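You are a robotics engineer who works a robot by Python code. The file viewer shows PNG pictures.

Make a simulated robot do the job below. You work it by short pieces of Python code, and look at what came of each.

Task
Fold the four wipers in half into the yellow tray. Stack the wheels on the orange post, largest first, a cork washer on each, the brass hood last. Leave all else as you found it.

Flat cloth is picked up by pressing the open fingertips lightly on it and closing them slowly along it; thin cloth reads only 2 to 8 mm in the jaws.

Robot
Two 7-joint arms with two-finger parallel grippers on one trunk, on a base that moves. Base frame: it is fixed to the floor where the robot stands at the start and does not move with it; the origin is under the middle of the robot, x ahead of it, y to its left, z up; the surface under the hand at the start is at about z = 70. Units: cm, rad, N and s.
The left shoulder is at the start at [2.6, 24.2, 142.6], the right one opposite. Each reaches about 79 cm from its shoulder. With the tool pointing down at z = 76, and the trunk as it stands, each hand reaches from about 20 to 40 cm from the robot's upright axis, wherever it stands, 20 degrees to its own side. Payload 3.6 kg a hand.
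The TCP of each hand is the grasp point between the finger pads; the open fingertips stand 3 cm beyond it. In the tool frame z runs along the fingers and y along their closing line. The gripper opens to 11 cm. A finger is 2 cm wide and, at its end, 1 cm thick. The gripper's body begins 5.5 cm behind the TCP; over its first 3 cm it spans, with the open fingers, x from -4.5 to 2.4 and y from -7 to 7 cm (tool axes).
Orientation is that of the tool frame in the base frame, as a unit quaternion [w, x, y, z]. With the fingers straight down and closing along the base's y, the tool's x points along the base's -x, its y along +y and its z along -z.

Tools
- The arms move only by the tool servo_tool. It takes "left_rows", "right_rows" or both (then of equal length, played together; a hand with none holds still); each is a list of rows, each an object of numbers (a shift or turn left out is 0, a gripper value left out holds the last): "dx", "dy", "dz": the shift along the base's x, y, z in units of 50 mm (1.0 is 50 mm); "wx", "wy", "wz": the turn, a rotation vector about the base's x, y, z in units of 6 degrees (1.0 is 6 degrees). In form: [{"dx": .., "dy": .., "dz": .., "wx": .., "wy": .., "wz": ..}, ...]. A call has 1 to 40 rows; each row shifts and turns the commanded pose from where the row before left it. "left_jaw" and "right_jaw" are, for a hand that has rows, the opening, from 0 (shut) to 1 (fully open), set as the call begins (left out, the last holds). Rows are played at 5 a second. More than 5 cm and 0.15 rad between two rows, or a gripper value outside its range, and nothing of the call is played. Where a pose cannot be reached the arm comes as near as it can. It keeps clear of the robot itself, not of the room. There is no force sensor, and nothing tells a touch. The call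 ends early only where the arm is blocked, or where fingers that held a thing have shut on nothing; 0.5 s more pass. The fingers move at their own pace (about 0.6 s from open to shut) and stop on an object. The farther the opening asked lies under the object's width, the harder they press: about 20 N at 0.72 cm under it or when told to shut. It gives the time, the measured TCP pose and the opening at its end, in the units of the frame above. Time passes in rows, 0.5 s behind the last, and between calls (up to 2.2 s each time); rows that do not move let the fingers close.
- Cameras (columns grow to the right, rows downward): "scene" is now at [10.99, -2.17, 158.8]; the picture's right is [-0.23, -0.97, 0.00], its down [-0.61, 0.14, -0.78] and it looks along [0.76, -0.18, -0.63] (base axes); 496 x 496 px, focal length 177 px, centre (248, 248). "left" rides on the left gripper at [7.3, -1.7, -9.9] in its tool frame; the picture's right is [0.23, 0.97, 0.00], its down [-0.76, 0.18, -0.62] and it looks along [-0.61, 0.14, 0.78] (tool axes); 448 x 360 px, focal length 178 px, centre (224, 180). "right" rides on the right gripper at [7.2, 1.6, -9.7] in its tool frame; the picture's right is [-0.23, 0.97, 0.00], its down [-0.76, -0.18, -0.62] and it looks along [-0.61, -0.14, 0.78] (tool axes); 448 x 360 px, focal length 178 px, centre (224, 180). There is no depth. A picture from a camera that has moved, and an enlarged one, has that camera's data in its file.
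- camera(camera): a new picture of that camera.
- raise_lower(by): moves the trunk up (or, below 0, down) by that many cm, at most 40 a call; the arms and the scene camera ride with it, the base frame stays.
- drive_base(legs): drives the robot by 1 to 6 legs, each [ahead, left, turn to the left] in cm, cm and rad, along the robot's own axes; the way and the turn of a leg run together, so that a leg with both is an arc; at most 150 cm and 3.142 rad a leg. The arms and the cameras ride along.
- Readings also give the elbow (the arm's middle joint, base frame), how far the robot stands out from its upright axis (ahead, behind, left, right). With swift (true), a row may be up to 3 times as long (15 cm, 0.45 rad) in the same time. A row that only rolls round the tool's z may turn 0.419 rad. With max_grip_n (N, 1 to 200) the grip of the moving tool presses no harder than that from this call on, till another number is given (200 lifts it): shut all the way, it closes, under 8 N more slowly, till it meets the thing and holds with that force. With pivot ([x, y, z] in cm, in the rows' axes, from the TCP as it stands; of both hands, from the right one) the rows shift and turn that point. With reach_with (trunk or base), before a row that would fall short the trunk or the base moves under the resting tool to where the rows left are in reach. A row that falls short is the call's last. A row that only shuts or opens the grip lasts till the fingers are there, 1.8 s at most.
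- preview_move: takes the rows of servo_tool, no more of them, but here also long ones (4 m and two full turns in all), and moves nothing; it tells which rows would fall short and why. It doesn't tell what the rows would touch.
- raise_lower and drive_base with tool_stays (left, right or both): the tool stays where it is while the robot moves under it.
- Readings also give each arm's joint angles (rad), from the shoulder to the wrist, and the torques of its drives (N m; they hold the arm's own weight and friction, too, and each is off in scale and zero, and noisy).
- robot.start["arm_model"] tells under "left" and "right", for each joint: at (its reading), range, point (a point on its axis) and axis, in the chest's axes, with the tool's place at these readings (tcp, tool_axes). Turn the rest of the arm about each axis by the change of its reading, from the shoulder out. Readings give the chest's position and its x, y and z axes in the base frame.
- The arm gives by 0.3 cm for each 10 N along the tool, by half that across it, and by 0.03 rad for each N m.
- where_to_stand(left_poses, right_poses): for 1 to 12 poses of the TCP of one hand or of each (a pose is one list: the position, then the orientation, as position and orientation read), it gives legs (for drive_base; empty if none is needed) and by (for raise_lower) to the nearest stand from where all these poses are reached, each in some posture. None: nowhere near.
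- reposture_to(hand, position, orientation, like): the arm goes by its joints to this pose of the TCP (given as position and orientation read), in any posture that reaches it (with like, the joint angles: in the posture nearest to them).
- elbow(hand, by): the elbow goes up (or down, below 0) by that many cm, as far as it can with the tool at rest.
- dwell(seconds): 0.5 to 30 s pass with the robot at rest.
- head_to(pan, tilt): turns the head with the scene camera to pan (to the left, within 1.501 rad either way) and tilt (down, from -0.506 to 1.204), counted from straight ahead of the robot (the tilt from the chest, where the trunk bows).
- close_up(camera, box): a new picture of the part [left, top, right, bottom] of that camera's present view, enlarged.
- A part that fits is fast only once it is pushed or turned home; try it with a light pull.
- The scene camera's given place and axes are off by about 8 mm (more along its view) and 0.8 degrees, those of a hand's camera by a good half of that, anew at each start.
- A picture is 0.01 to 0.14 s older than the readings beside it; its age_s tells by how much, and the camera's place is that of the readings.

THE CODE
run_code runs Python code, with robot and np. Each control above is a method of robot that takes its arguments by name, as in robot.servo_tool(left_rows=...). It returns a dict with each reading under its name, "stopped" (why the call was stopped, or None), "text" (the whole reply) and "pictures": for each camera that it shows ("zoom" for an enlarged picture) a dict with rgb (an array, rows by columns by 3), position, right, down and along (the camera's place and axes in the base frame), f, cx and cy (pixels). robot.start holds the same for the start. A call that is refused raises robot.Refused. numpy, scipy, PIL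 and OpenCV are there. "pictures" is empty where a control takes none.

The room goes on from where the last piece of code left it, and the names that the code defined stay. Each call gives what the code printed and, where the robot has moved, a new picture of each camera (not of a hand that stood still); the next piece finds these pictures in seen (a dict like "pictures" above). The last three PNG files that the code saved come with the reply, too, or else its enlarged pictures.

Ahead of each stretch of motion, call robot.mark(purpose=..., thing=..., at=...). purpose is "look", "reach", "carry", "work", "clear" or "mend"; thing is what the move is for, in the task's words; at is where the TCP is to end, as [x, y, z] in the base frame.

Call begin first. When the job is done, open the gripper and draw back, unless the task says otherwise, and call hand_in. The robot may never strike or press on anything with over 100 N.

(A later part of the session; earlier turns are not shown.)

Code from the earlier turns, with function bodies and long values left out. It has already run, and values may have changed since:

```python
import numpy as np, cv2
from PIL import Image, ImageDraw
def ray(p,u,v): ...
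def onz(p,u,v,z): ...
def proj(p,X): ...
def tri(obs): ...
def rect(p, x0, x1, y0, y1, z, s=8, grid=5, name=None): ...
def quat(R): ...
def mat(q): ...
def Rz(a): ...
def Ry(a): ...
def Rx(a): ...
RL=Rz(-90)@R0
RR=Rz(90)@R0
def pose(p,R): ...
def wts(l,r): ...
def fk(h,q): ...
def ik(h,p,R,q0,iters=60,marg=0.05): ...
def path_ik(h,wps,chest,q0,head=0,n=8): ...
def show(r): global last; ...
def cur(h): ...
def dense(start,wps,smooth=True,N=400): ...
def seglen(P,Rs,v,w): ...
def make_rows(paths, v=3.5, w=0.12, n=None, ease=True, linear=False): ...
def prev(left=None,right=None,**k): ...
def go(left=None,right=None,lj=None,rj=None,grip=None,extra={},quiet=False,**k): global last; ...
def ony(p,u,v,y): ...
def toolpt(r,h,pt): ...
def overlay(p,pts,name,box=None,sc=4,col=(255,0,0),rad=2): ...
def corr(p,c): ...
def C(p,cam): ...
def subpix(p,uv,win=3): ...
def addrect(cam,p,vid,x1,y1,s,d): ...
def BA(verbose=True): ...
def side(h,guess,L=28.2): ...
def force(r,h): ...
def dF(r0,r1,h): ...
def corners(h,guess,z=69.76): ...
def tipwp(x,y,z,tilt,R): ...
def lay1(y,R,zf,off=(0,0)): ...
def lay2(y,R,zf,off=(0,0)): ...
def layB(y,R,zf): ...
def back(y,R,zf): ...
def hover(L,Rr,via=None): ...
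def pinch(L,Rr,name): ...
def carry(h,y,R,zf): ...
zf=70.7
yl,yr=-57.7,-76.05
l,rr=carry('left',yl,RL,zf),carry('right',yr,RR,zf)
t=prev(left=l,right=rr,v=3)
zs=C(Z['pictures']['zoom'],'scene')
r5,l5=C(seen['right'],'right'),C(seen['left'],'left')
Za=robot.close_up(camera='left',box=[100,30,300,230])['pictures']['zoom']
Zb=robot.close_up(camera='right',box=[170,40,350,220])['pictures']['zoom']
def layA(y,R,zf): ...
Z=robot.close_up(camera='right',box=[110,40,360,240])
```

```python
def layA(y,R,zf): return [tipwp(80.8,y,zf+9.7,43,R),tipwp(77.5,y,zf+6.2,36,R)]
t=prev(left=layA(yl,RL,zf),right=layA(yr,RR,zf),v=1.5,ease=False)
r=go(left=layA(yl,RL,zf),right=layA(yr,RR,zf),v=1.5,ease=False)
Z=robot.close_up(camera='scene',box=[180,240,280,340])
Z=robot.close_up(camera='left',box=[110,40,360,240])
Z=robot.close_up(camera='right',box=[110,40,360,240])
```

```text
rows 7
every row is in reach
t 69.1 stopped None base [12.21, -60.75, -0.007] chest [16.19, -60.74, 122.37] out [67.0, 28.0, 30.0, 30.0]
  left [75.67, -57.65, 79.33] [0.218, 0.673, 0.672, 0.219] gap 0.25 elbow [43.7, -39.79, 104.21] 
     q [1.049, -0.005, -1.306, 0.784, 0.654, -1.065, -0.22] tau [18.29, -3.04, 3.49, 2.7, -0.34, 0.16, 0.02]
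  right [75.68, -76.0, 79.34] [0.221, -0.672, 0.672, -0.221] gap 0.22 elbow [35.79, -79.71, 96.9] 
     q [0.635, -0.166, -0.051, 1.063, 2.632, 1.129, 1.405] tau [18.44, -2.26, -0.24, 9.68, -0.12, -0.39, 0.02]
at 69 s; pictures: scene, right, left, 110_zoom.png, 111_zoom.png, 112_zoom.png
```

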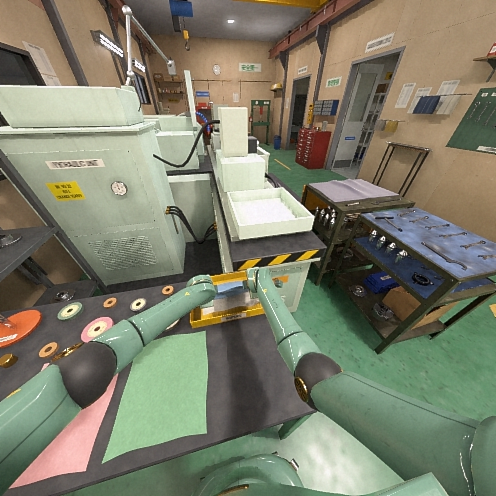

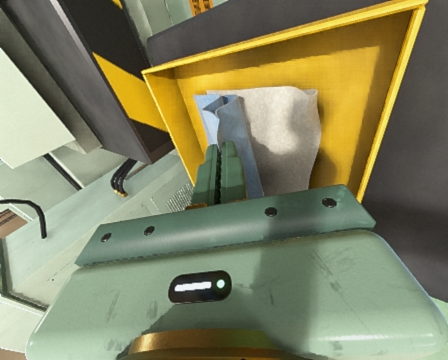

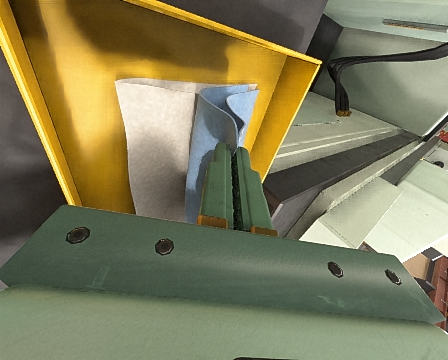

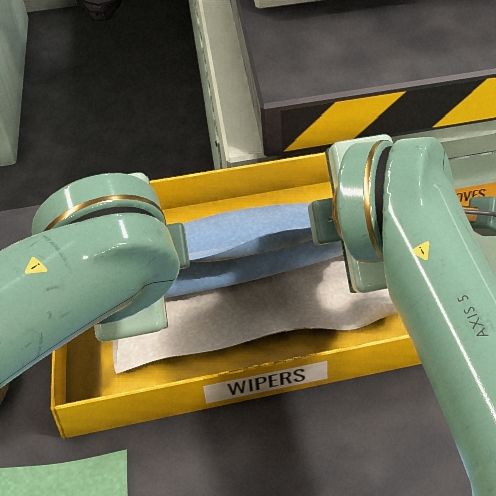

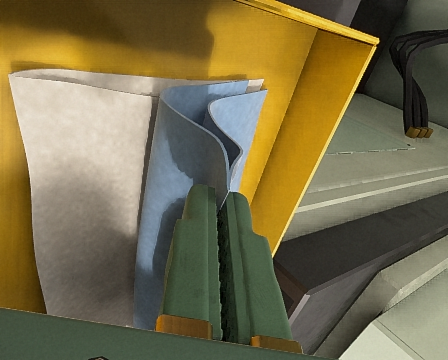

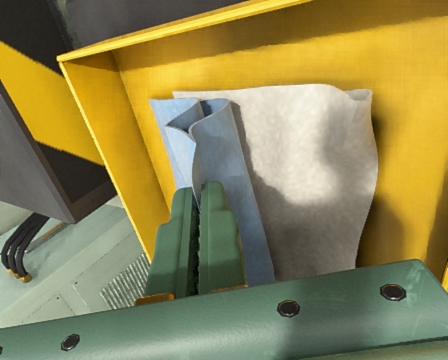

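```python
def layB(y,R,zf): return [tipwp(72.6,y,zf+1.7,28,R)]
r=go(left=layB(yl,RL,zf),right=layB(yr,RR,zf),v=1.5,ease=False)
Z=robot.close_up(camera='left',box=[110,40,360,240])
Z=robot.close_up(camera='right',box=[110,40,360,240])
```

```text
t 70.5 stopped None base [12.21, -60.75, -0.007] chest [16.18, -60.75, 122.37] out [62.0, 28.0, 30.0, 30.0]
  left [71.2, -57.72, 75.03] [0.17, 0.686, 0.686, 0.17] gap 0.25 elbow [42.3, -39.49, 102.29] 
     q [0.972, 0.002, -1.286, 0.81, 0.742, -1.133, -0.248] tau [17.5, -3.42, 3.48, 2.83, -0.16, 0.04, -0.03]
  right [71.15, -76.07, 75.02] [-0.17, 0.686, -0.686, 0.17] gap 0.22 elbow [33.8, -79.7, 95.61] 
     q [0.56, -0.168, -0.049, 1.084, 2.608, 1.244, 1.356] tau [18.09, -1.81, -0.08, 9.17, 0.0, -0.3, -0.04]
at 71 s; pictures: scene, right, left, 115_zoom.png, 116_zoom.png
```

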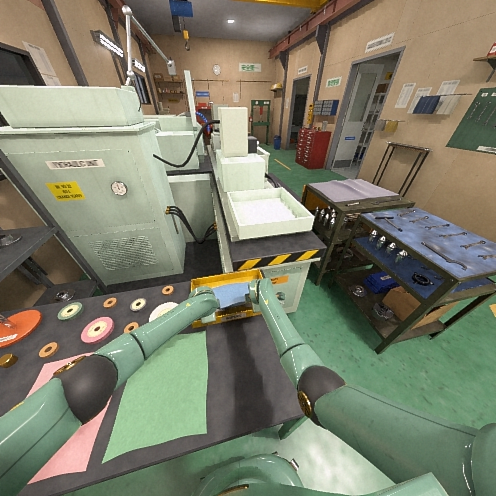

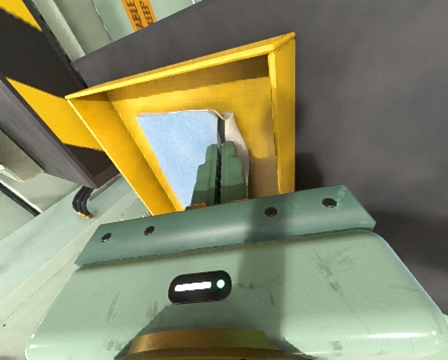

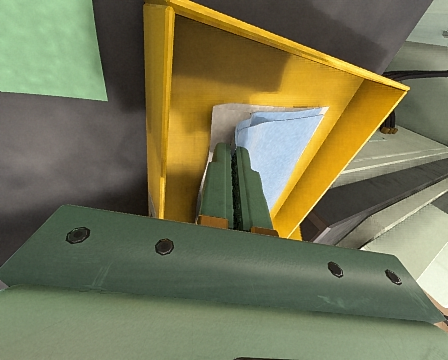

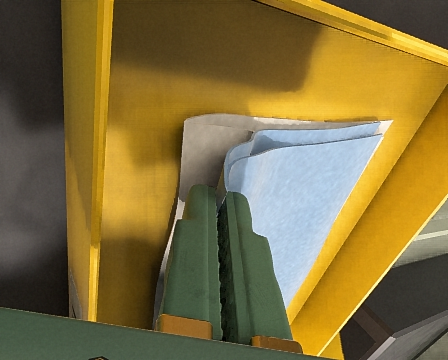

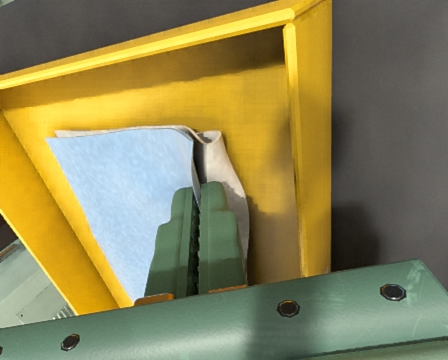

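```python
robot.mark(purpose='clear',thing='blue wiper',at=[66,yl,83])
r=robot.servo_tool(left_rows=[{}],right_rows=[{}],left_jaw=2/11,right_jaw=2/11,max_grip_n=30);last=r
def back(y,R,zf): return [tipwp(70.7,y,zf+5,28,R),tipwp(67,y,zf+9.3,20,R)]
r=go(left=back(yl,RL,zf),right=back(yr,RR,zf),v=2.2)
l,rr=hover((51.5,-32.6),(51.1,-51.4))
t=prev(left=l+[([51.5,-32.6,72.7],RL),([53,-34,90],Ry(-5)@RL)],right=rr+[([51.1,-51.4,72.7],RR),([53,-53,90],Ry(-5)@RR)],v=3)
Za=robot.close_up(camera='left',box=[170,60,350,240])['pictures']['zoom']
Zb=robot.close_up(camera='right',box=[110,60,290,240])['pictures']['zoom']
for n,p in(('a',Za),('b',Zb)):Image.fromarray(p['rgb']).resize((p['rgb'].shape[1]*2,p['rgb'].shape[0]*2),Image.BICUBIC).save(n+'.png')
```

```text
t 72.6 stopped None base [12.21, -60.75, -0.007] chest [16.19, -60.75, 122.31] out [58.0, 28.0, 34.0, 30.0]
  left [65.96, -57.73, 82.92] [0.125, 0.695, 0.697, 0.124] gap 1.95 elbow [42.51, -34.2, 102.4] 
     q [0.969, 0.169, -1.196, 1.33, 1.038, -1.679, -0.012] tau [16.61, -2.53, 4.99, 3.29, -0.16, 0.0, 0.01]
  right [65.91, -76.01, 82.86] [0.126, -0.696, 0.696, -0.125] gap 2.01 elbow [31.59, -81.38, 94.1] 
     q [0.478, -0.099, -0.182, 1.529, 2.447, 1.883, 1.147] tau [16.61, -1.62, 0.4, 8.82, -0.06, -0.13, -0.03]
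rows 24
right hand would fall short: row 15, 16 (row 15: the arm would meet the robot's body; short by 0.8 cm and 0.0 rad; the last pose is in reach with the trunk moved by -15.0 cm; with reach_with the robot looks for a place from which the rows are in reach)
at 73 s; pictures: scene, right, left, a.png, b.png
```

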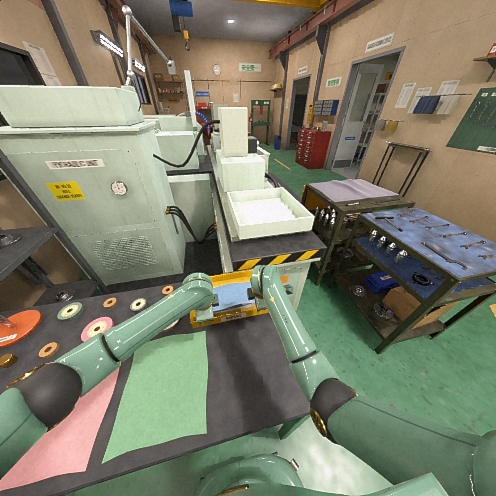

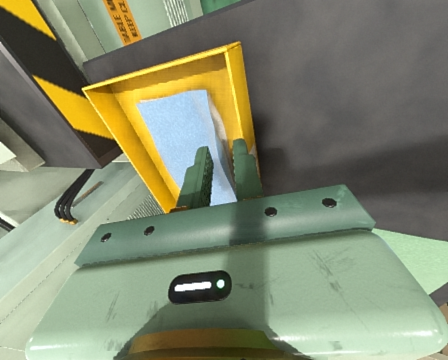

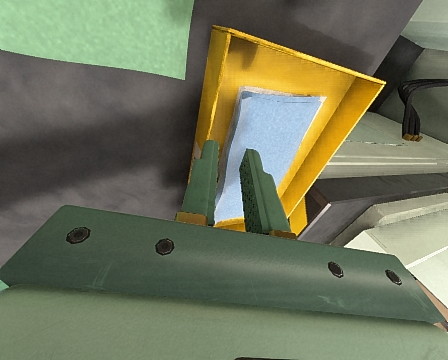

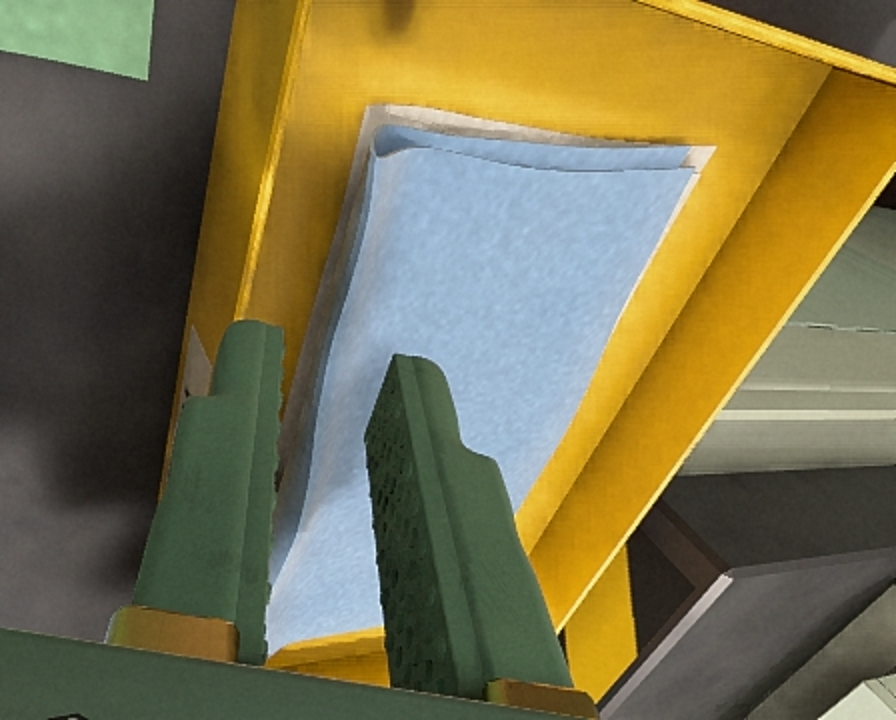

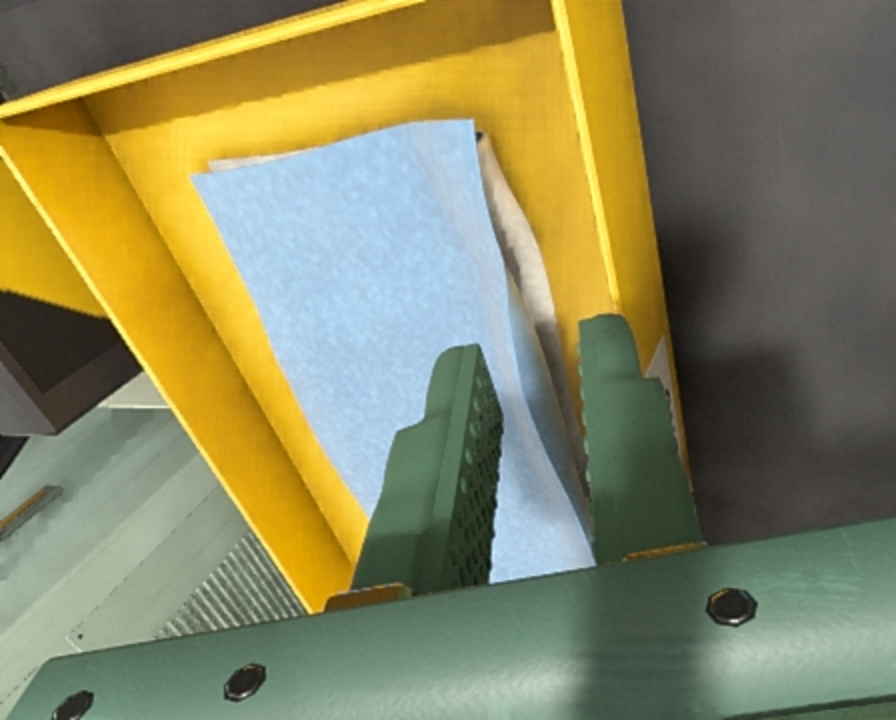

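```python
robot.mark(purpose='reach',thing='green wiper',at=[51.5,-32.6,73])
r=robot.drive_base(legs=[[0,14,0]]);show(r)
l,rr=hover((51.4,-32.6),(51.0,-51.4))
t=prev(left=l+[([51.5,-32.6,72.7],RL),([53,-34,90],Ry(-5)@RL)],right=rr+[([51.1,-51.4,72.7],RR),([53,-53,90],Ry(-5)@RR)],v=3)
if 'every row' in t:
    r=go(left=l,right=rr,lj=5.5,rj=5.5,v=3)
```

```text
t 74.3 stopped None base [11.63, -46.58, -0.007] chest [16.28, -46.43, 122.31] out [58.0, 28.0, 34.0, 30.0]
  left [66.09, -43.47, 82.88] [0.125, 0.696, 0.696, 0.123] gap 1.95 elbow [42.59, -20.01, 102.38] 
     q [0.97, 0.168, -1.196, 1.326, 1.04, -1.679, -0.014] tau [16.73, -2.09, 4.95, 3.63, -0.21, 0.1, -0.02]
  right [66.06, -61.74, 82.84] [0.125, -0.696, 0.696, -0.123] gap 2.01 elbow [31.72, -67.21, 94.2] 
     q [0.48, -0.099, -0.18, 1.525, 2.447, 1.883, 1.145] tau [15.95, -1.95, 0.3, 9.03, -0.16, -0.21, 0.03]
rows 19
every row is in reach
t 76.6 stopped None base [11.63, -46.58, -0.008] chest [16.26, -46.48, 122.36] out [45.0, 28.0, 44.0, 30.0]
  left [51.37, -32.63, 73.93] [-0.001, 0.708, 0.706, 0.001] gap 5.46 elbow [35.11, -9.5, 98.91] 
     q [0.698, 0.513, -1.199, 1.641, 1.26, -1.735, -0.012] tau [12.27, 0.43, 4.1, 3.5, -0.05, 0.14, 0.02]
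  right [50.96, -51.37, 73.9] [0.0, -0.705, 0.709, -0.001] gap 5.52 elbow [25.68, -65.7, 92.21] 
     q [0.286, -0.115, -0.515, 1.494, 2.41, 2.094, 1.377] tau [11.62, -3.98, 0.41, 9.09, -0.07, 0.12, -0.05]
at 77 s; pictures: scene, right, left
```

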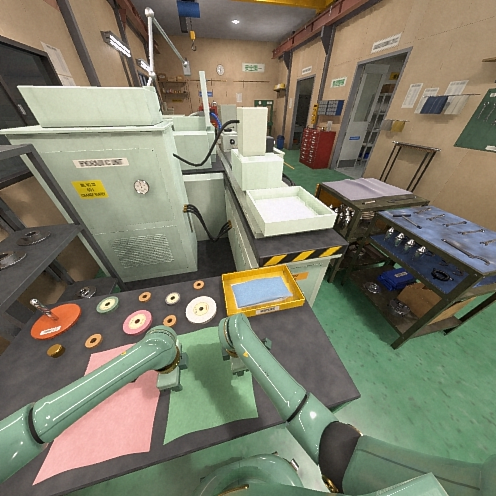

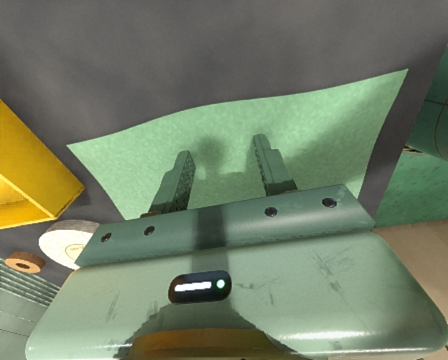

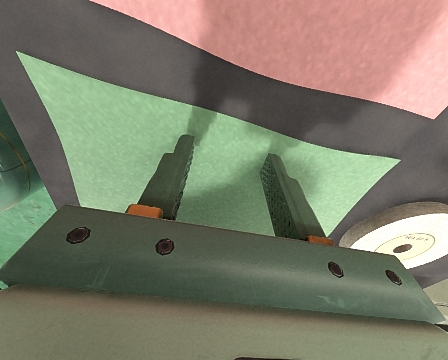

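```python
side('left',[(15,51),(402,160)]);side('right',[(66,145),(407,70)])
S6=dict(seen);R6=last
Z6=robot.close_up(camera='scene',box=[215,245,310,340])['pictures']['zoom']
Z6w=robot.close_up(camera='scene',box=[120,260,225,365])['pictures']['zoom']
Z6p=robot.close_up(camera='scene',box=[20,270,125,375])['pictures']['zoom']
rect(C(Z6,'scene'),62,92,-88,-46,70.8,s=20,name='r1.png')
```

```text
left [[37.46, -29.32, 69.75], [65.67, -30.11, 69.75]] len 28.22 z 69.76 [[37.47, -29.32, 69.76], [65.66, -30.1, 69.76]] mid [ 51.57 -29.71  69.76] tcp [51.37, -32.63, 73.93]
right [[65.02, -54.96, 69.75], [36.9, -54.1, 69.75]] len 28.14 z 69.72 [[65.06, -54.95, 69.72], [36.87, -54.09, 69.72]] mid [ 50.97 -54.52  69.72] tcp [50.96, -51.37, 73.9]
at 77 s; pictures: r1.png
```

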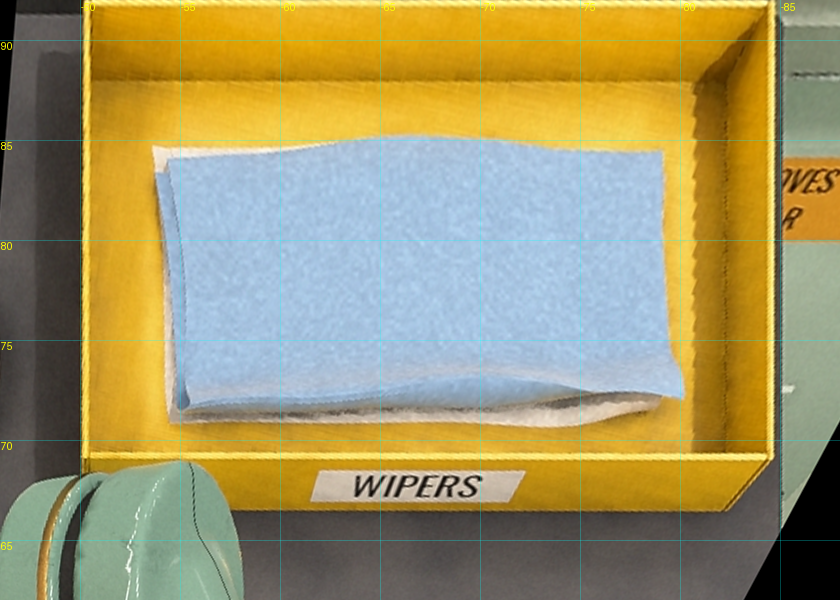

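```python
def pinch(L,Rr,name):
    rfree=last
    robot.mark(purpose='work',thing=name,at=list(L))
    r=go(left=[(L,RL)],right=[(Rr,RR)],n=3)
    fl,fr=dF(rfree,r,'left'),dF(rfree,r,'right');print(fl,fr)
    if fl[2]>4 and fr[2]>4:
        for g in (4.6,3.7,2.7,1.6,0):
            r=robot.servo_tool(left_rows=[{}],right_rows=[{}],left_jaw=g/11,right_jaw=g/11,max_grip_n=20);print(r['time'],r['left_finger_gap'],r['right_finger_gap'],r['stopped'])
        show(r);print(dF(rfree,r,'left'),dF(rfree,r,'right'))
    return rfree
rfree=pinch([51.55,-32.7,72.68],[51.05,-51.5,72.72],'green wiper')
```

```text
t 77.5 stopped None base [11.62, -46.58, -0.008] chest [16.13, -46.52, 122.4] out [45.0, 28.0, 44.0, 30.0]
  left [51.53, -32.71, 72.94] [-0.002, 0.708, 0.706, 0.002] gap 5.46 elbow [35.01, -9.99, 98.6] 
     q [0.691, 0.496, -1.203, 1.595, 1.236, -1.7, -0.045] tau [10.53, -0.07, 3.03, 2.21, 0.12, 0.36, 0.01]
  right [50.99, -51.52, 73.1] [0.001, 0.709, -0.705, 0.001] gap 5.52 elbow [26.1, -66.1, 92.31] 
     q [0.297, -0.103, -0.527, 1.457, 2.452, 2.053, 1.403] tau [8.49, -2.69, 0.17, 5.31, 0.16, -0.1, 0.07]
[-0.4  1.5  6.3] [-2.2 -2.5 13.7]
78.1 4.56 4.68 None
78.7 3.66 3.84 None
79.6 2.76 2.76 None
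81.0 1.43 1.4 stopped in row 1 (right hand): the held thing left the tool; the commanded pose is now the measured one
82.0 0.25 0.25 None
t 82.0 stopped None base [11.63, -46.58, -0.008] chest [16.26, -46.47, 122.34] out [45.0, 28.0, 44.0, 30.0]
  left [51.62, -32.78, 72.99] [0.002, 0.707, 0.708, -0.002] gap 0.25 elbow [34.99, -9.91, 98.59] 
     q [0.691, 0.499, -1.197, 1.6, 1.239, -1.693, -0.047] tau [11.96, 0.68, 4.34, 3.27, 0.04, 0.01, 0.06]
  right [51.03, -51.5, 73.12] [-0.004, -0.707, 0.707, 0.004] gap 0.25 elbow [26.2, -65.99, 92.29] 
     q [0.3, -0.106, -0.524, 1.456, 2.45, 2.068, 1.398] tau [11.75, -4.05, 0.74, 8.44, -0.07, -0.08, 0.03]
[ 0.7 -0.7 -0.5] [-1.6 -0.9  2.5]
at 82 s; pictures: scene, right, left
```

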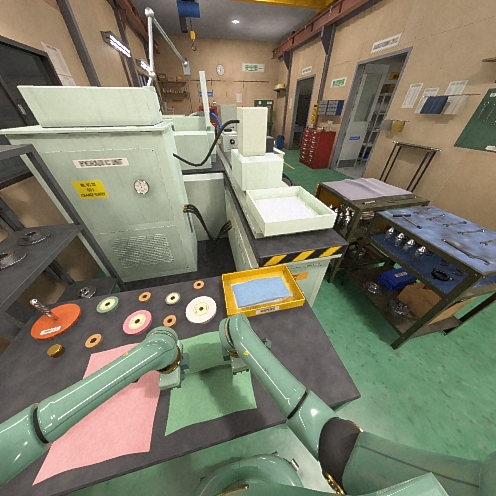

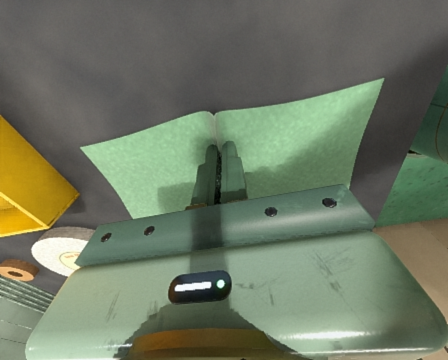

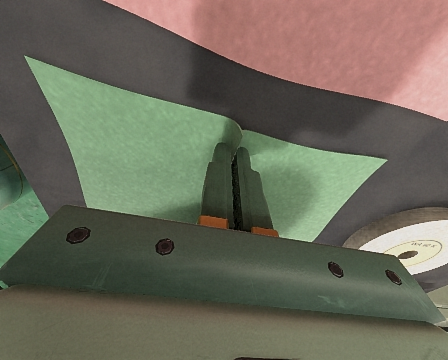

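```python
corners('left',[(23,55),(388,160)]);corners('right',[(80,147),(384,78)])
robot.mark(purpose='carry',thing='green wiper',at=[83.3,-57.2,86.4])
r=go(left=[([51.6,-32.8,83],RL),([53,-33,90],Ry(-5)@RL)],right=[([51.05,-51.5,83],RR),([52.7,-51.65,90],Ry(-5)@RR)],v=2.7,grip=20)
if min(r['left_finger_gap'],r['right_finger_gap'])>0.15 and not r['stopped']:
    r=robot.drive_base(legs=[[1.2,-15.2,0]]);show(r)
```

```text
left [[38.93, -29.45, 69.76], [63.7, -30.21, 69.76]] mid [ 51.32 -29.83  69.76] tcp [51.62, -32.78, 72.99]
right [[63.0, -54.83, 69.76], [38.76, -54.3, 69.76]] mid [ 50.88 -54.56  69.76] tcp [51.03, -51.5, 73.12]
t 84.1 stopped None base [11.63, -46.58, -0.008] chest [16.28, -46.47, 122.36] out [46.0, 28.0, 47.0, 33.0]
  left [53.05, -32.95, 89.92] [0.031, 0.705, 0.708, 0.029] gap 0.25 elbow [39.78, -6.61, 105.6] 
     q [0.984, 0.62, -1.19, 2.012, 1.677, -2.112, 0.389] tau [13.81, 0.87, 5.84, 2.19, 0.06, -0.09, -0.01]
  right [52.67, -51.68, 89.98] [-0.032, 0.707, -0.706, 0.031] gap 0.25 elbow [35.6, -72.7, 96.3] 
     q [0.651, 0.129, -0.813, 1.876, 2.316, 2.852, 1.241] tau [14.79, -2.04, 3.55, 6.91, -0.1, -0.11, 0.04]
t 85.7 stopped None base [13.38, -61.32, -0.005] chest [17.36, -61.41, 122.38] out [46.0, 28.0, 47.0, 33.0]
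  left [54.17, -47.93, 89.88] [0.032, 0.705, 0.708, 0.028] gap 0.25 elbow [40.91, -21.69, 105.59] 
     q [0.984, 0.62, -1.19, 2.012, 1.676, -2.11, 0.387] tau [13.0, 0.89, 5.85, 3.21, -0.12, 0.09, 0.01]
  right [53.81, -66.57, 89.91] [-0.031, 0.708, -0.705, 0.032] gap 0.25 elbow [36.7, -87.7, 96.28] 
     q [0.649, 0.127, -0.813, 1.873, 2.316, 2.848, 1.241] tau [15.37, -1.91, 3.38, 6.8, -0.16, 0.02, 0.04]
at 86 s; pictures: scene, right, left
```

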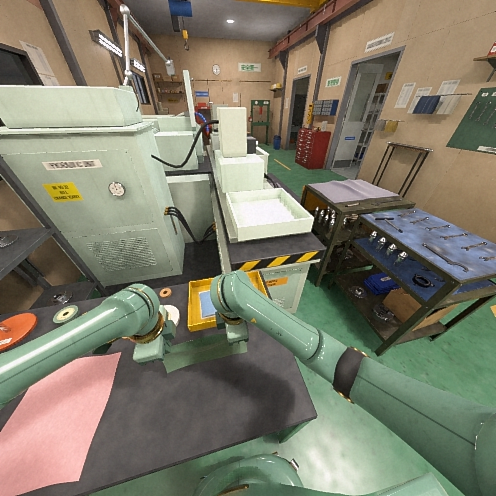

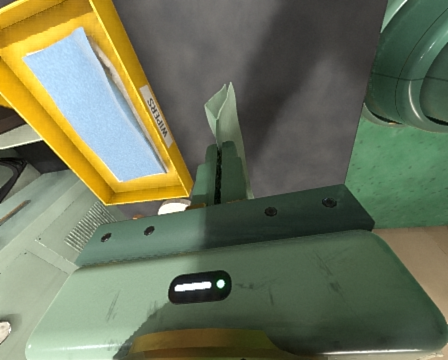

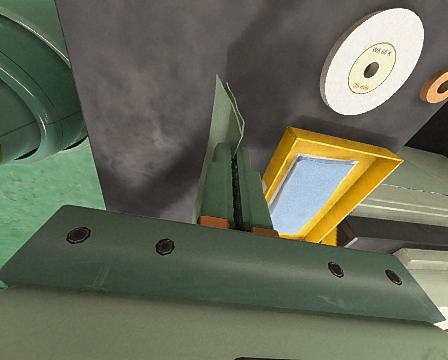

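```python
S7=dict(seen);R7=last
ZW7l=robot.close_up(camera='left',box=[300,0,448,120])['pictures']['zoom']
zf=71.1;yl,yr=-57.2,-75.85
def toTray(h,y,R,zf):
    p=cur(h)[0]
    return [tipwp(70,p[1]*.4+y*.6,89.3,28,R),tipwp(83,y,zf+16.3,45,R),tipwp(85.7,y,zf+13.3,45,R)]
def layA(y,R,zf): return [tipwp(85.1,y,zf+11.3,45,R),tipwp(81.0,y,zf+9.3,42,R),tipwp(77.5,y,zf+6.0,36,R)]
t=prev(left=toTray('left',yl,RL,zf)+layA(yl,RL,zf),right=toTray('right',yr,RR,zf)+layA(yr,RR,zf),v=2)
if 'every row' in t:
    r=go(left=toTray('left',yl,RL,zf),right=toTray('right',yr,RR,zf),v=3,quiet=True)
    robot.mark(purpose='work',thing='green wiper',at=[71.2,yl,75.5])
    r=go(left=layA(yl,RL,zf),right=layA(yr,RR,zf),v=1.5,ease=False)
    Z=robot.close_up(camera='scene',box=[180,240,280,340])
    Z=robot.close_up(camera='left',box=[110,40,360,240])
    Z=robot.close_up(camera='right',box=[110,40,360,240])
```

```text
rows 26
every row is in reach
t 91.6 stopped None base [13.37, -61.34, -0.005] chest [17.37, -61.58, 122.45] out [66.0, 28.0, 31.0, 30.0]
  left [75.66, -57.16, 79.53] [0.218, 0.672, 0.672, 0.22] gap 0.25 elbow [44.4, -38.0, 103.21] 
     q [1.007, 0.077, -1.274, 0.939, 0.637, -1.141, -0.182] tau [17.57, -1.99, 4.55, 2.48, -0.34, -0.08, -0.05]
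  right [75.71, -75.89, 79.64] [0.216, -0.671, 0.674, -0.219] gap 0.25 elbow [36.1, -81.48, 96.29] 
     q [0.604, -0.126, -0.166, 1.127, 2.641, 1.194, 1.48] tau [18.95, -2.11, 0.66, 9.44, -0.31, -0.49, 0.04]
at 92 s; pictures: scene, right, left, 145_zoom.png, 146_zoom.png, 147_zoom.png
```

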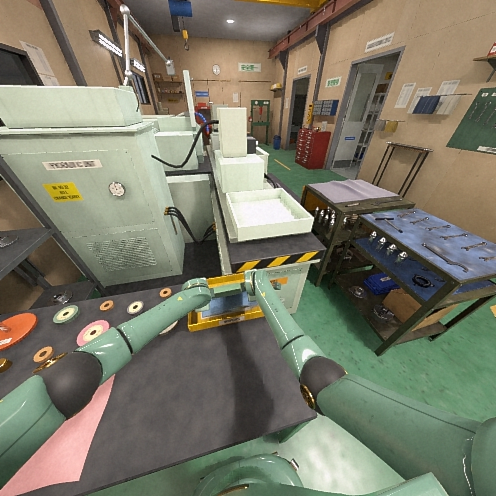

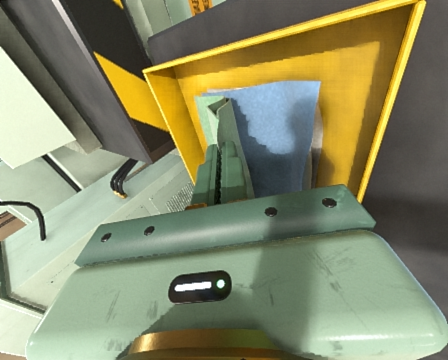

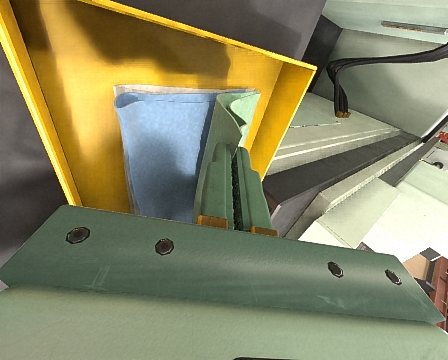

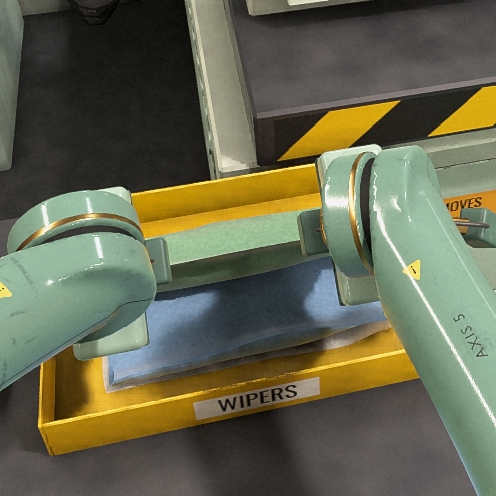

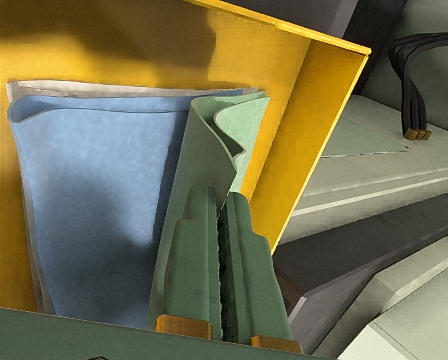

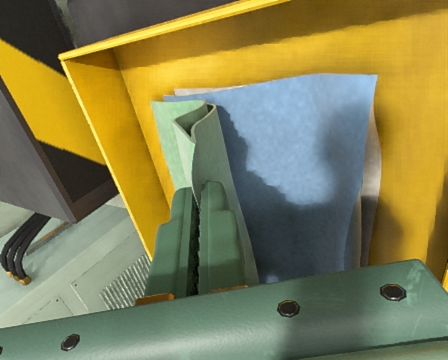

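```python
def layB(y,R,zf): return [tipwp(72.3,y,zf+2.0,30,R)]
r=go(left=layB(yl,RL,zf),right=layB(yr,RR,zf),v=1.5,ease=False,quiet=True)
Za=robot.close_up(camera='left',box=[150,60,350,240])['pictures']['zoom']
robot.mark(purpose='clear',thing='green wiper',at=[65.5,yl,83.3])
r=robot.servo_tool(left_rows=[{}],right_rows=[{}],left_jaw=2/11,right_jaw=2/11,max_grip_n=30);last=r
def back(y,R,zf): return [tipwp(70.2,y,zf+5,30,R),tipwp(66,y,zf+9.3,20,R)]
r=go(left=back(yl,RL,zf),right=back(yr,RR,zf),v=2.2)
Zb=robot.close_up(camera='left',box=[170,60,350,240])['pictures']['zoom']
Zc=robot.close_up(camera='right',box=[110,60,290,240])['pictures']['zoom']
for n,p in(('a',Za),('b',Zb),('c',Zc)):Image.fromarray(p['rgb']).resize((p['rgb'].shape[1]*2,p['rgb'].shape[0]*2),Image.BICUBIC).save(n+'.png')
```

```text
t 95.8 stopped None base [13.37, -61.34, -0.005] chest [17.38, -61.58, 122.37] out [56.0, 28.0, 36.0, 30.0]
  left [65.04, -57.11, 83.22] [0.124, 0.697, 0.696, 0.123] gap 2.05 elbow [42.68, -32.81, 101.59] 
     q [0.927, 0.241, -1.187, 1.47, 1.056, -1.745, 0.045] tau [16.12, -2.12, 5.08, 3.13, -0.17, 0.03, 0.02]
  right [64.97, -75.76, 83.18] [-0.122, 0.698, -0.695, 0.123] gap 2.01 elbow [31.9, -84.61, 93.59] 
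     q [0.449, -0.01, -0.319, 1.616, 2.491, 1.955, 1.239] tau [15.87, -1.55, 1.08, 8.62, -0.06, -0.16, -0.01]
at 96 s; pictures: scene, right, left, a.png, b.png, c.png
```

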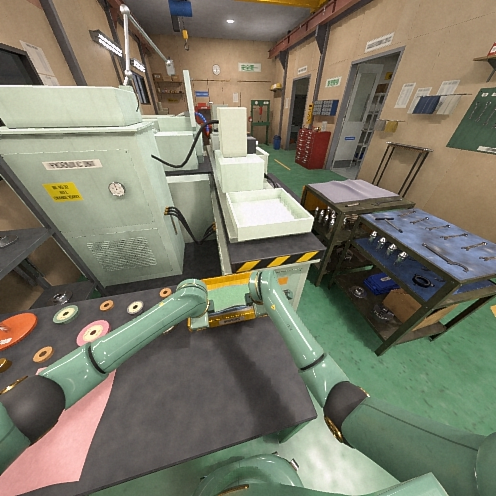

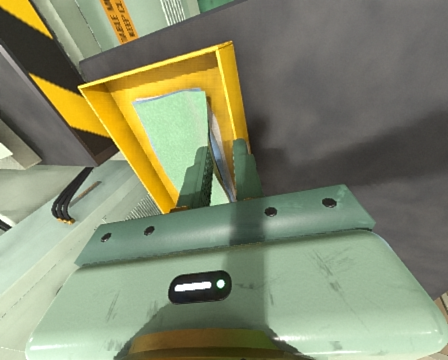

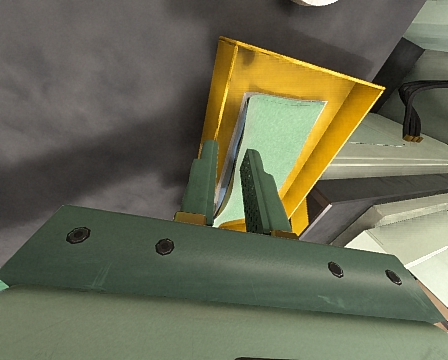

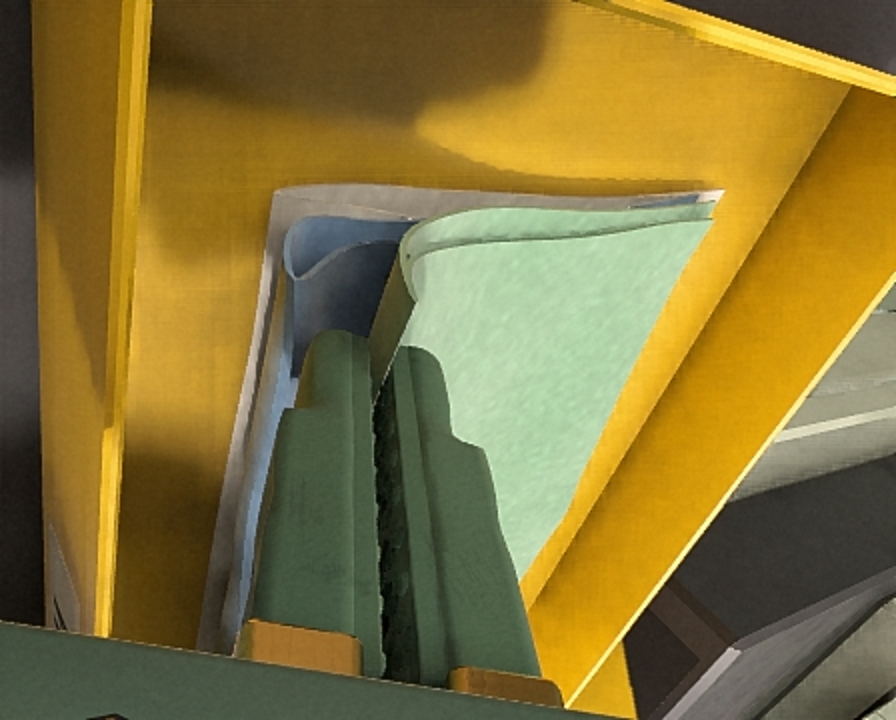

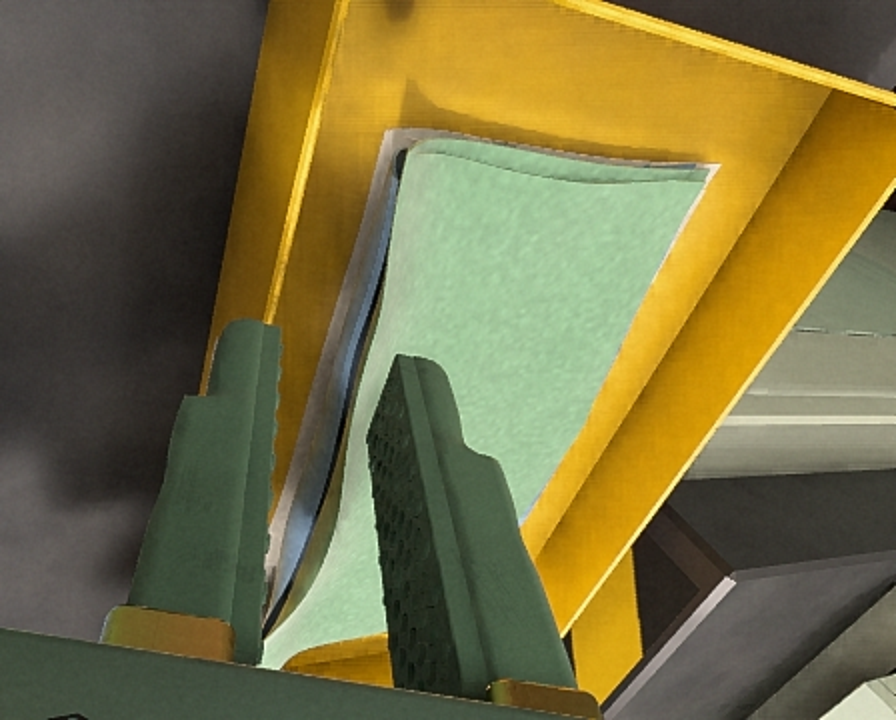

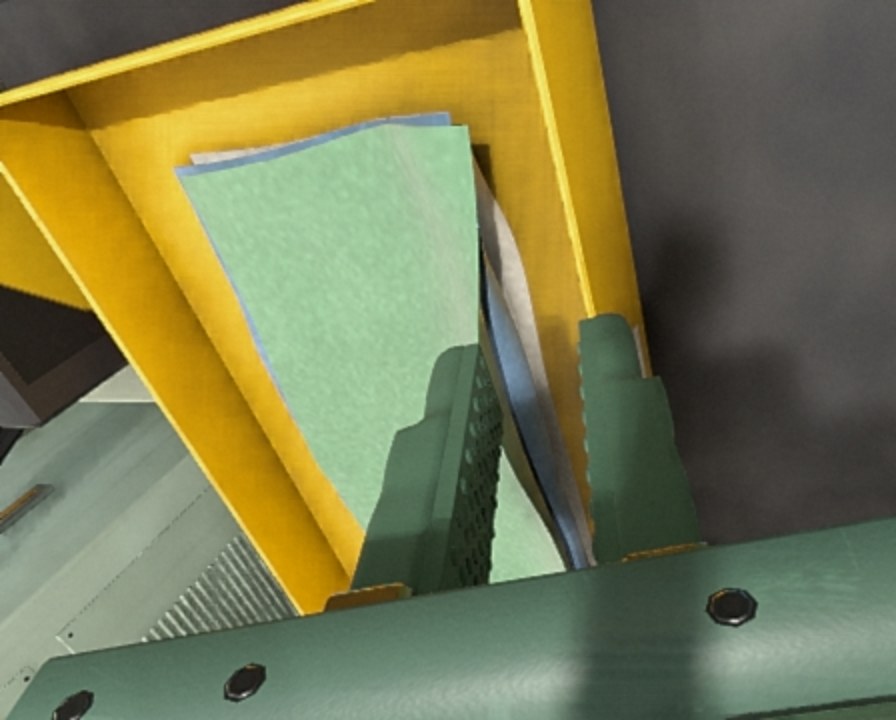

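```python
S8=dict(seen);Z8l,Z8r=Zb,Zc
robot.mark(purpose='reach',thing='pink wiper',at=[51.6,-4.1,73])
r=robot.drive_base(legs=[[-1.2,42.5,0]]);show(r)
l,rr=hover((51.55,-4.2),(51.15,-23.0))
t=prev(left=l+[([51.5,-4.2,72.7],RL),([53,-4.5,90],Ry(-5)@RL)],right=rr+[([51.1,-23,72.7],RR),([53,-23.2,90],Ry(-5)@RR)],v=3)
if 'every row' in t:
    r=go(left=l,right=rr,lj=5.5,rj=5.5,v=3)
```

```text
t 98.7 stopped None base [12.47, -19.85, -0.013] chest [16.58, -19.65, 122.37] out [55.0, 28.0, 36.0, 30.0]
  left [64.25, -15.23, 83.21] [0.124, 0.697, 0.696, 0.123] gap 2.05 elbow [41.9, 9.19, 101.62] 
     q [0.927, 0.241, -1.187, 1.468, 1.054, -1.745, 0.045] tau [15.92, -1.88, 4.9, 3.6, -0.2, -0.07, 0.07]
  right [64.14, -33.85, 83.2] [-0.122, 0.698, -0.695, 0.123] gap 2.01 elbow [31.11, -42.6, 93.61] 
     q [0.449, -0.01, -0.319, 1.616, 2.491, 1.957, 1.239] tau [15.03, -1.52, 1.1, 9.09, -0.03, -0.27, -0.02]
rows 18
every row is in reach
t 101.1 stopped None base [12.47, -19.84, -0.013] chest [16.56, -19.56, 122.38] out [45.0, 28.0, 46.0, 30.0]
  left [51.54, -4.13, 73.89] [-0.001, 0.708, 0.706, 0.001] gap 5.55 elbow [34.8, 18.6, 99.2] 
     q [0.684, 0.555, -1.183, 1.662, 1.26, -1.717, -0.042] tau [12.44, 0.91, 4.77, 3.71, 0.11, -0.06, 0.08]
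  right [51.13, -22.9, 73.87] [-0.001, 0.707, -0.707, 0.0] gap 5.52 elbow [26.9, -38.79, 92.39] 
     q [0.318, -0.11, -0.579, 1.461, 2.456, 2.079, 1.449] tau [12.04, -3.97, 0.81, 9.03, -0.01, 0.09, -0.03]
at 101 s; pictures: scene, right, left
```

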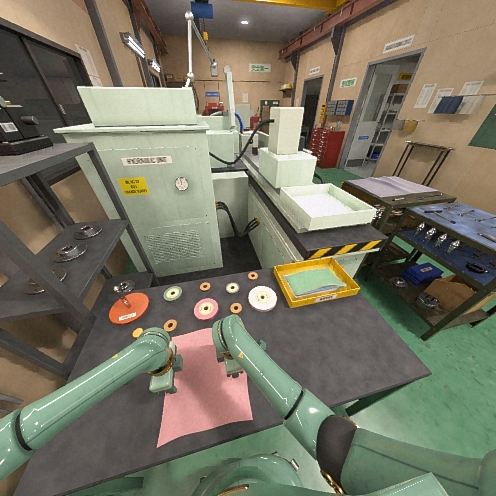

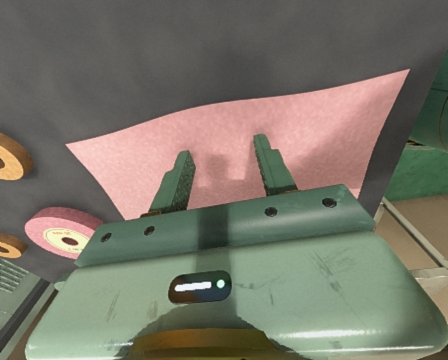

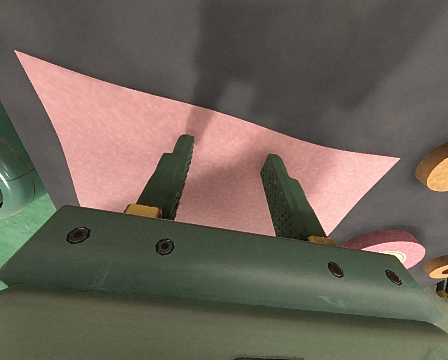

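```python
side('left',[(14,50),(401,158)]);side('right',[(65,144),(410,69)])
S9=dict(seen);R9=last
Z9=robot.close_up(camera='scene',box=[272,240,362,330])['pictures']['zoom']
Z9w=robot.close_up(camera='scene',box=[190,255,280,345])['pictures']['zoom']
Z9p=robot.close_up(camera='scene',box=[100,260,190,350])['pictures']['zoom']
for n,p in(('a',Z9),('b',Z9w),('c',Z9p)):Image.fromarray(p['rgb']).resize((p['rgb'].shape[1]*2,p['rgb'].shape[0]*2),Image.BICUBIC).save(n+'.png')
```

```text
left [[37.57, -0.85, 69.75], [65.65, -1.53, 69.75]] len 28.09 z 69.7 [[37.53, -0.86, 69.7], [65.72, -1.55, 69.7]] mid [51.62 -1.2  69.7 ] tcp [51.54, -4.13, 73.89]
right [[65.18, -26.51, 69.75], [36.94, -25.7, 69.75]] len 28.25 z 69.78 [[65.15, -26.52, 69.78], [36.96, -25.7, 69.78]] mid [ 51.06 -26.11  69.78] tcp [51.13, -22.9, 73.87]
at 101 s; pictures: a.png, b.png, c.png
```

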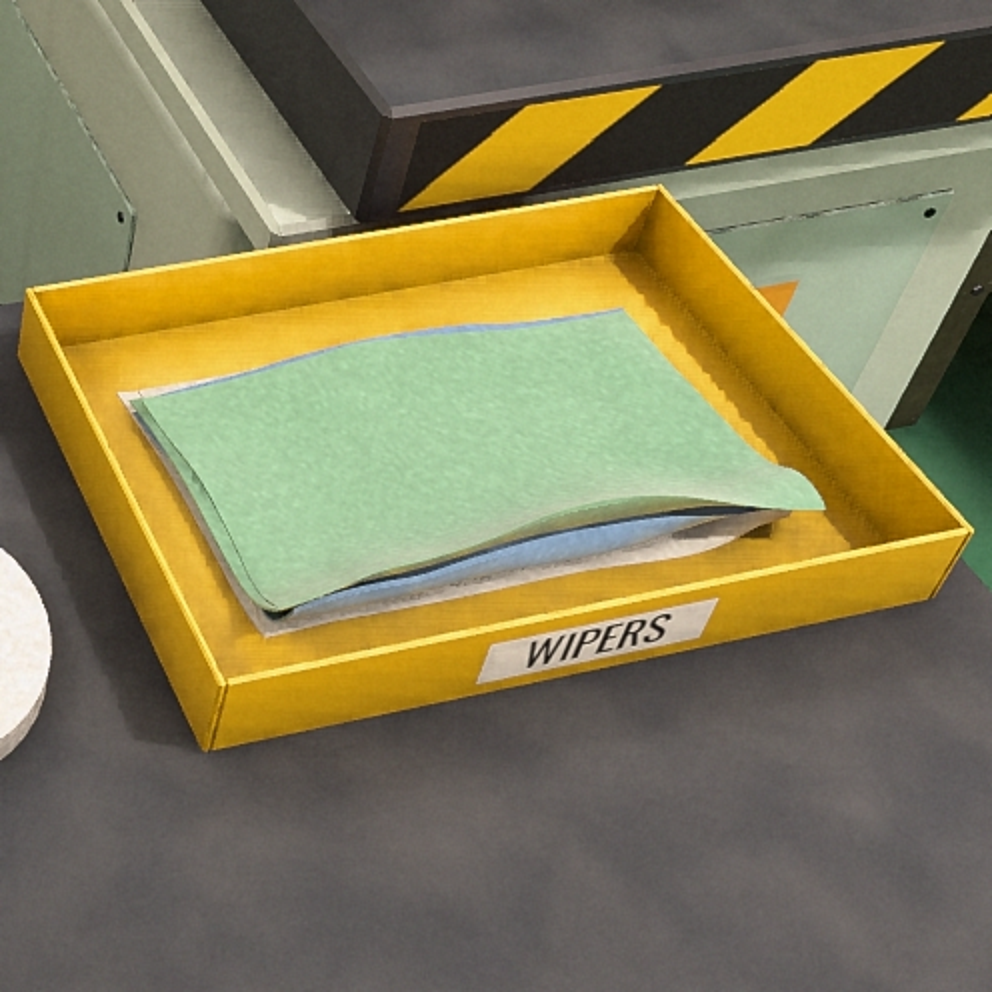

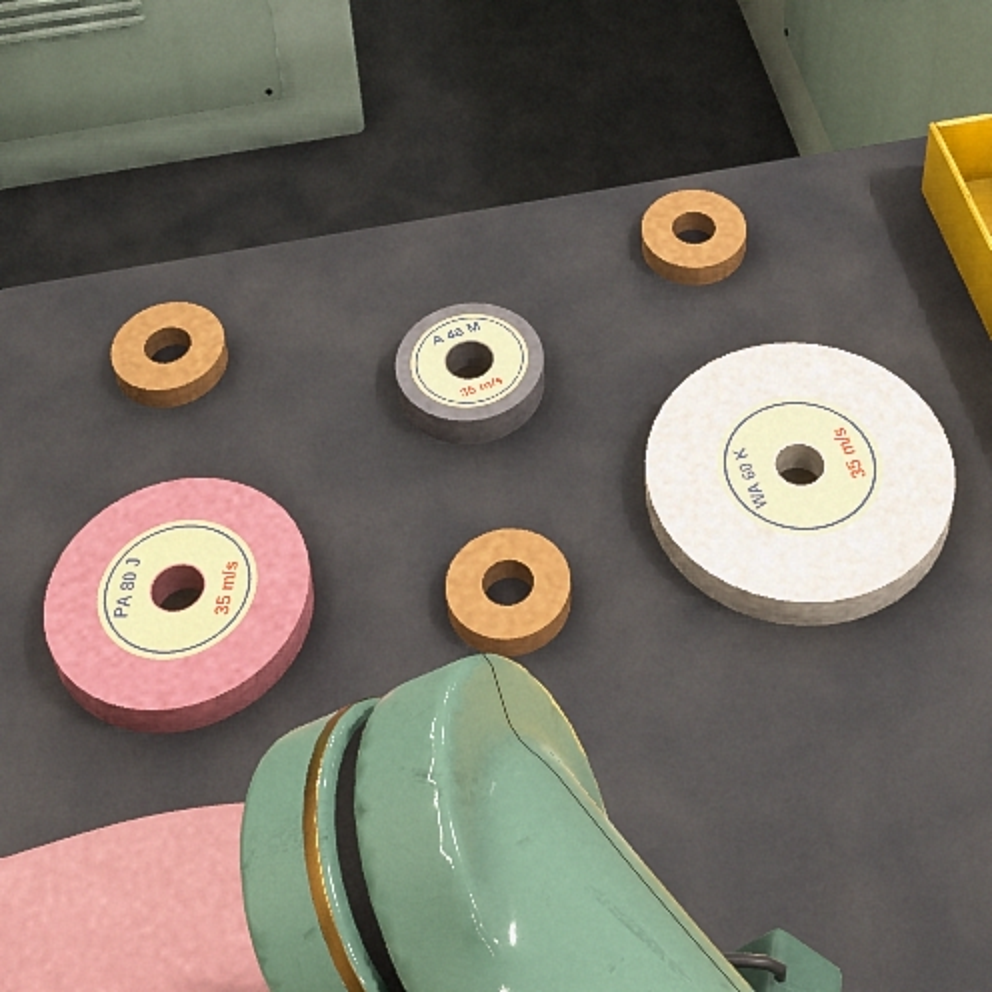

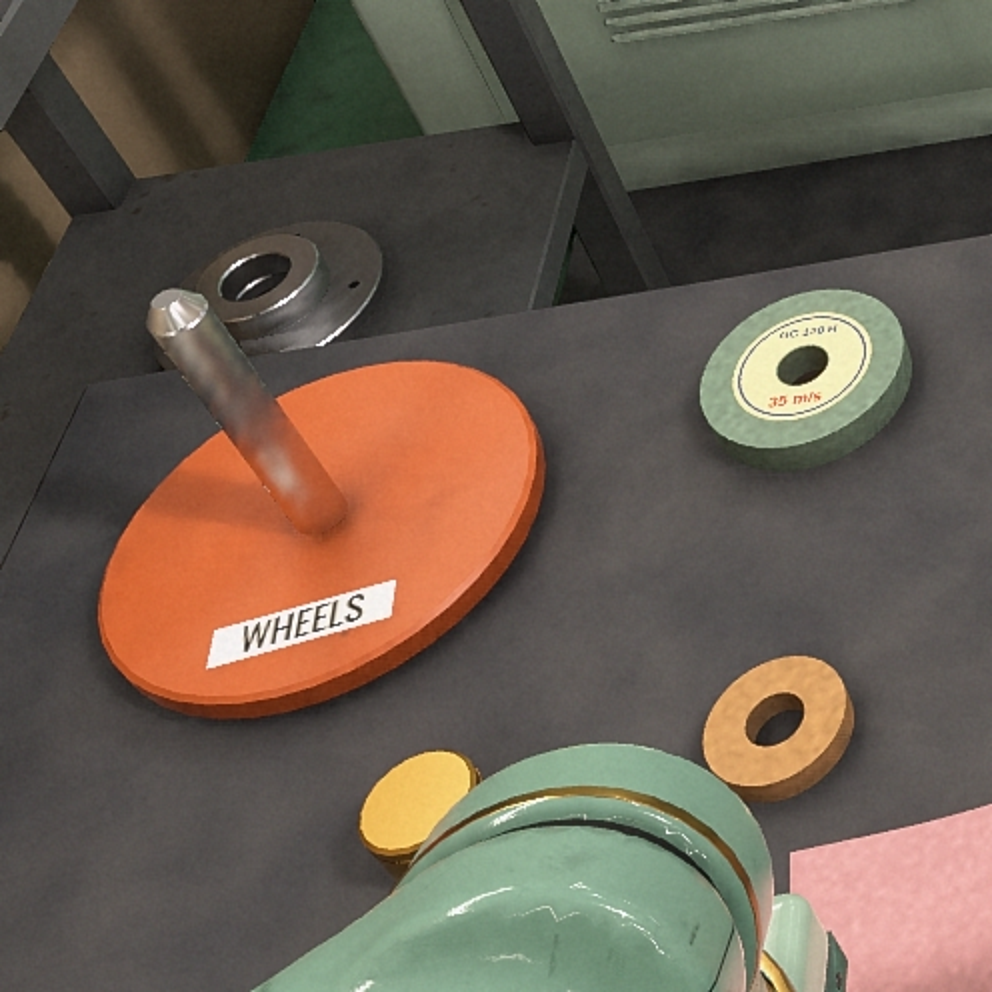

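```python
def pinch(L,Rr,name):
    rfree=last
    robot.mark(purpose='work',thing=name,at=list(L))
    r=go(left=[(L,RL)],right=[(Rr,RR)],n=3)
    fl,fr=dF(rfree,r,'left'),dF(rfree,r,'right');print(fl,fr)
    if fl[2]>4 and fr[2]>4:
        for g in (4.6,3.7,2.7,1.6,0):
            r=robot.servo_tool(left_rows=[{}],right_rows=[{}],left_jaw=g/11,right_jaw=g/11,max_grip_n=20);print(r['time'],r['left_finger_gap'],r['right_finger_gap'],r['stopped'])
        show(r);print(dF(rfree,r,'left'),dF(rfree,r,'right'))
    return rfree
rfree=pinch([51.6,-4.2,72.62],[51.1,-23.05,72.78],'pink wiper')
```

```text
t 102.4 stopped None base [12.47, -19.84, -0.013] chest [16.43, -19.58, 122.38] out [45.0, 28.0, 45.0, 30.0]
  left [51.64, -4.23, 72.96] [0.0, 0.706, 0.708, -0.001] gap 5.42 elbow [34.71, 18.11, 98.91] 
     q [0.675, 0.539, -1.185, 1.621, 1.239, -1.684, -0.068] tau [9.71, 1.19, 2.94, 2.17, -0.04, 0.18, 0.01]
  right [51.17, -23.02, 73.11] [-0.001, 0.707, -0.707, -0.001] gap 5.49 elbow [26.7, -38.49, 92.5] 
     q [0.312, -0.12, -0.562, 1.431, 2.464, 2.039, 1.452] tau [8.38, -2.79, 0.45, 5.17, -0.11, 0.09, -0.03]
[-1.3  1.1 10. ] [-0.7 -1.3 12.3]
103.0 4.56 4.62 None
103.6 3.66 3.75 None
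105.0 2.67 2.6 stopped in row 1 (right hand): the held thing left the tool; the commanded pose is now the measured one
105.8 1.43 1.61 None
106.6 0.25 0.25 None
t 106.6 stopped None base [12.46, -19.84, -0.013] chest [16.53, -19.57, 122.38] out [45.0, 28.0, 45.0, 30.0]
  left [51.64, -4.27, 72.97] [0.0, 0.706, 0.708, -0.001] gap 0.25 elbow [34.7, 18.2, 98.89] 
     q [0.675, 0.541, -1.185, 1.627, 1.239, -1.686, -0.065] tau [11.7, 1.17, 4.33, 3.43, 0.03, -0.03, 0.0]
  right [51.07, -23.0, 73.12] [-0.003, -0.706, 0.708, 0.003] gap 0.25 elbow [26.72, -38.5, 92.41] 
     q [0.311, -0.122, -0.562, 1.433, 2.459, 2.051, 1.449] tau [11.95, -4.47, 0.63, 8.45, -0.07, -0.07, 0.0]
[-0.2  0.   2.3] [-1.4 -1.3  2.4]
at 107 s; pictures: scene, right, left
```

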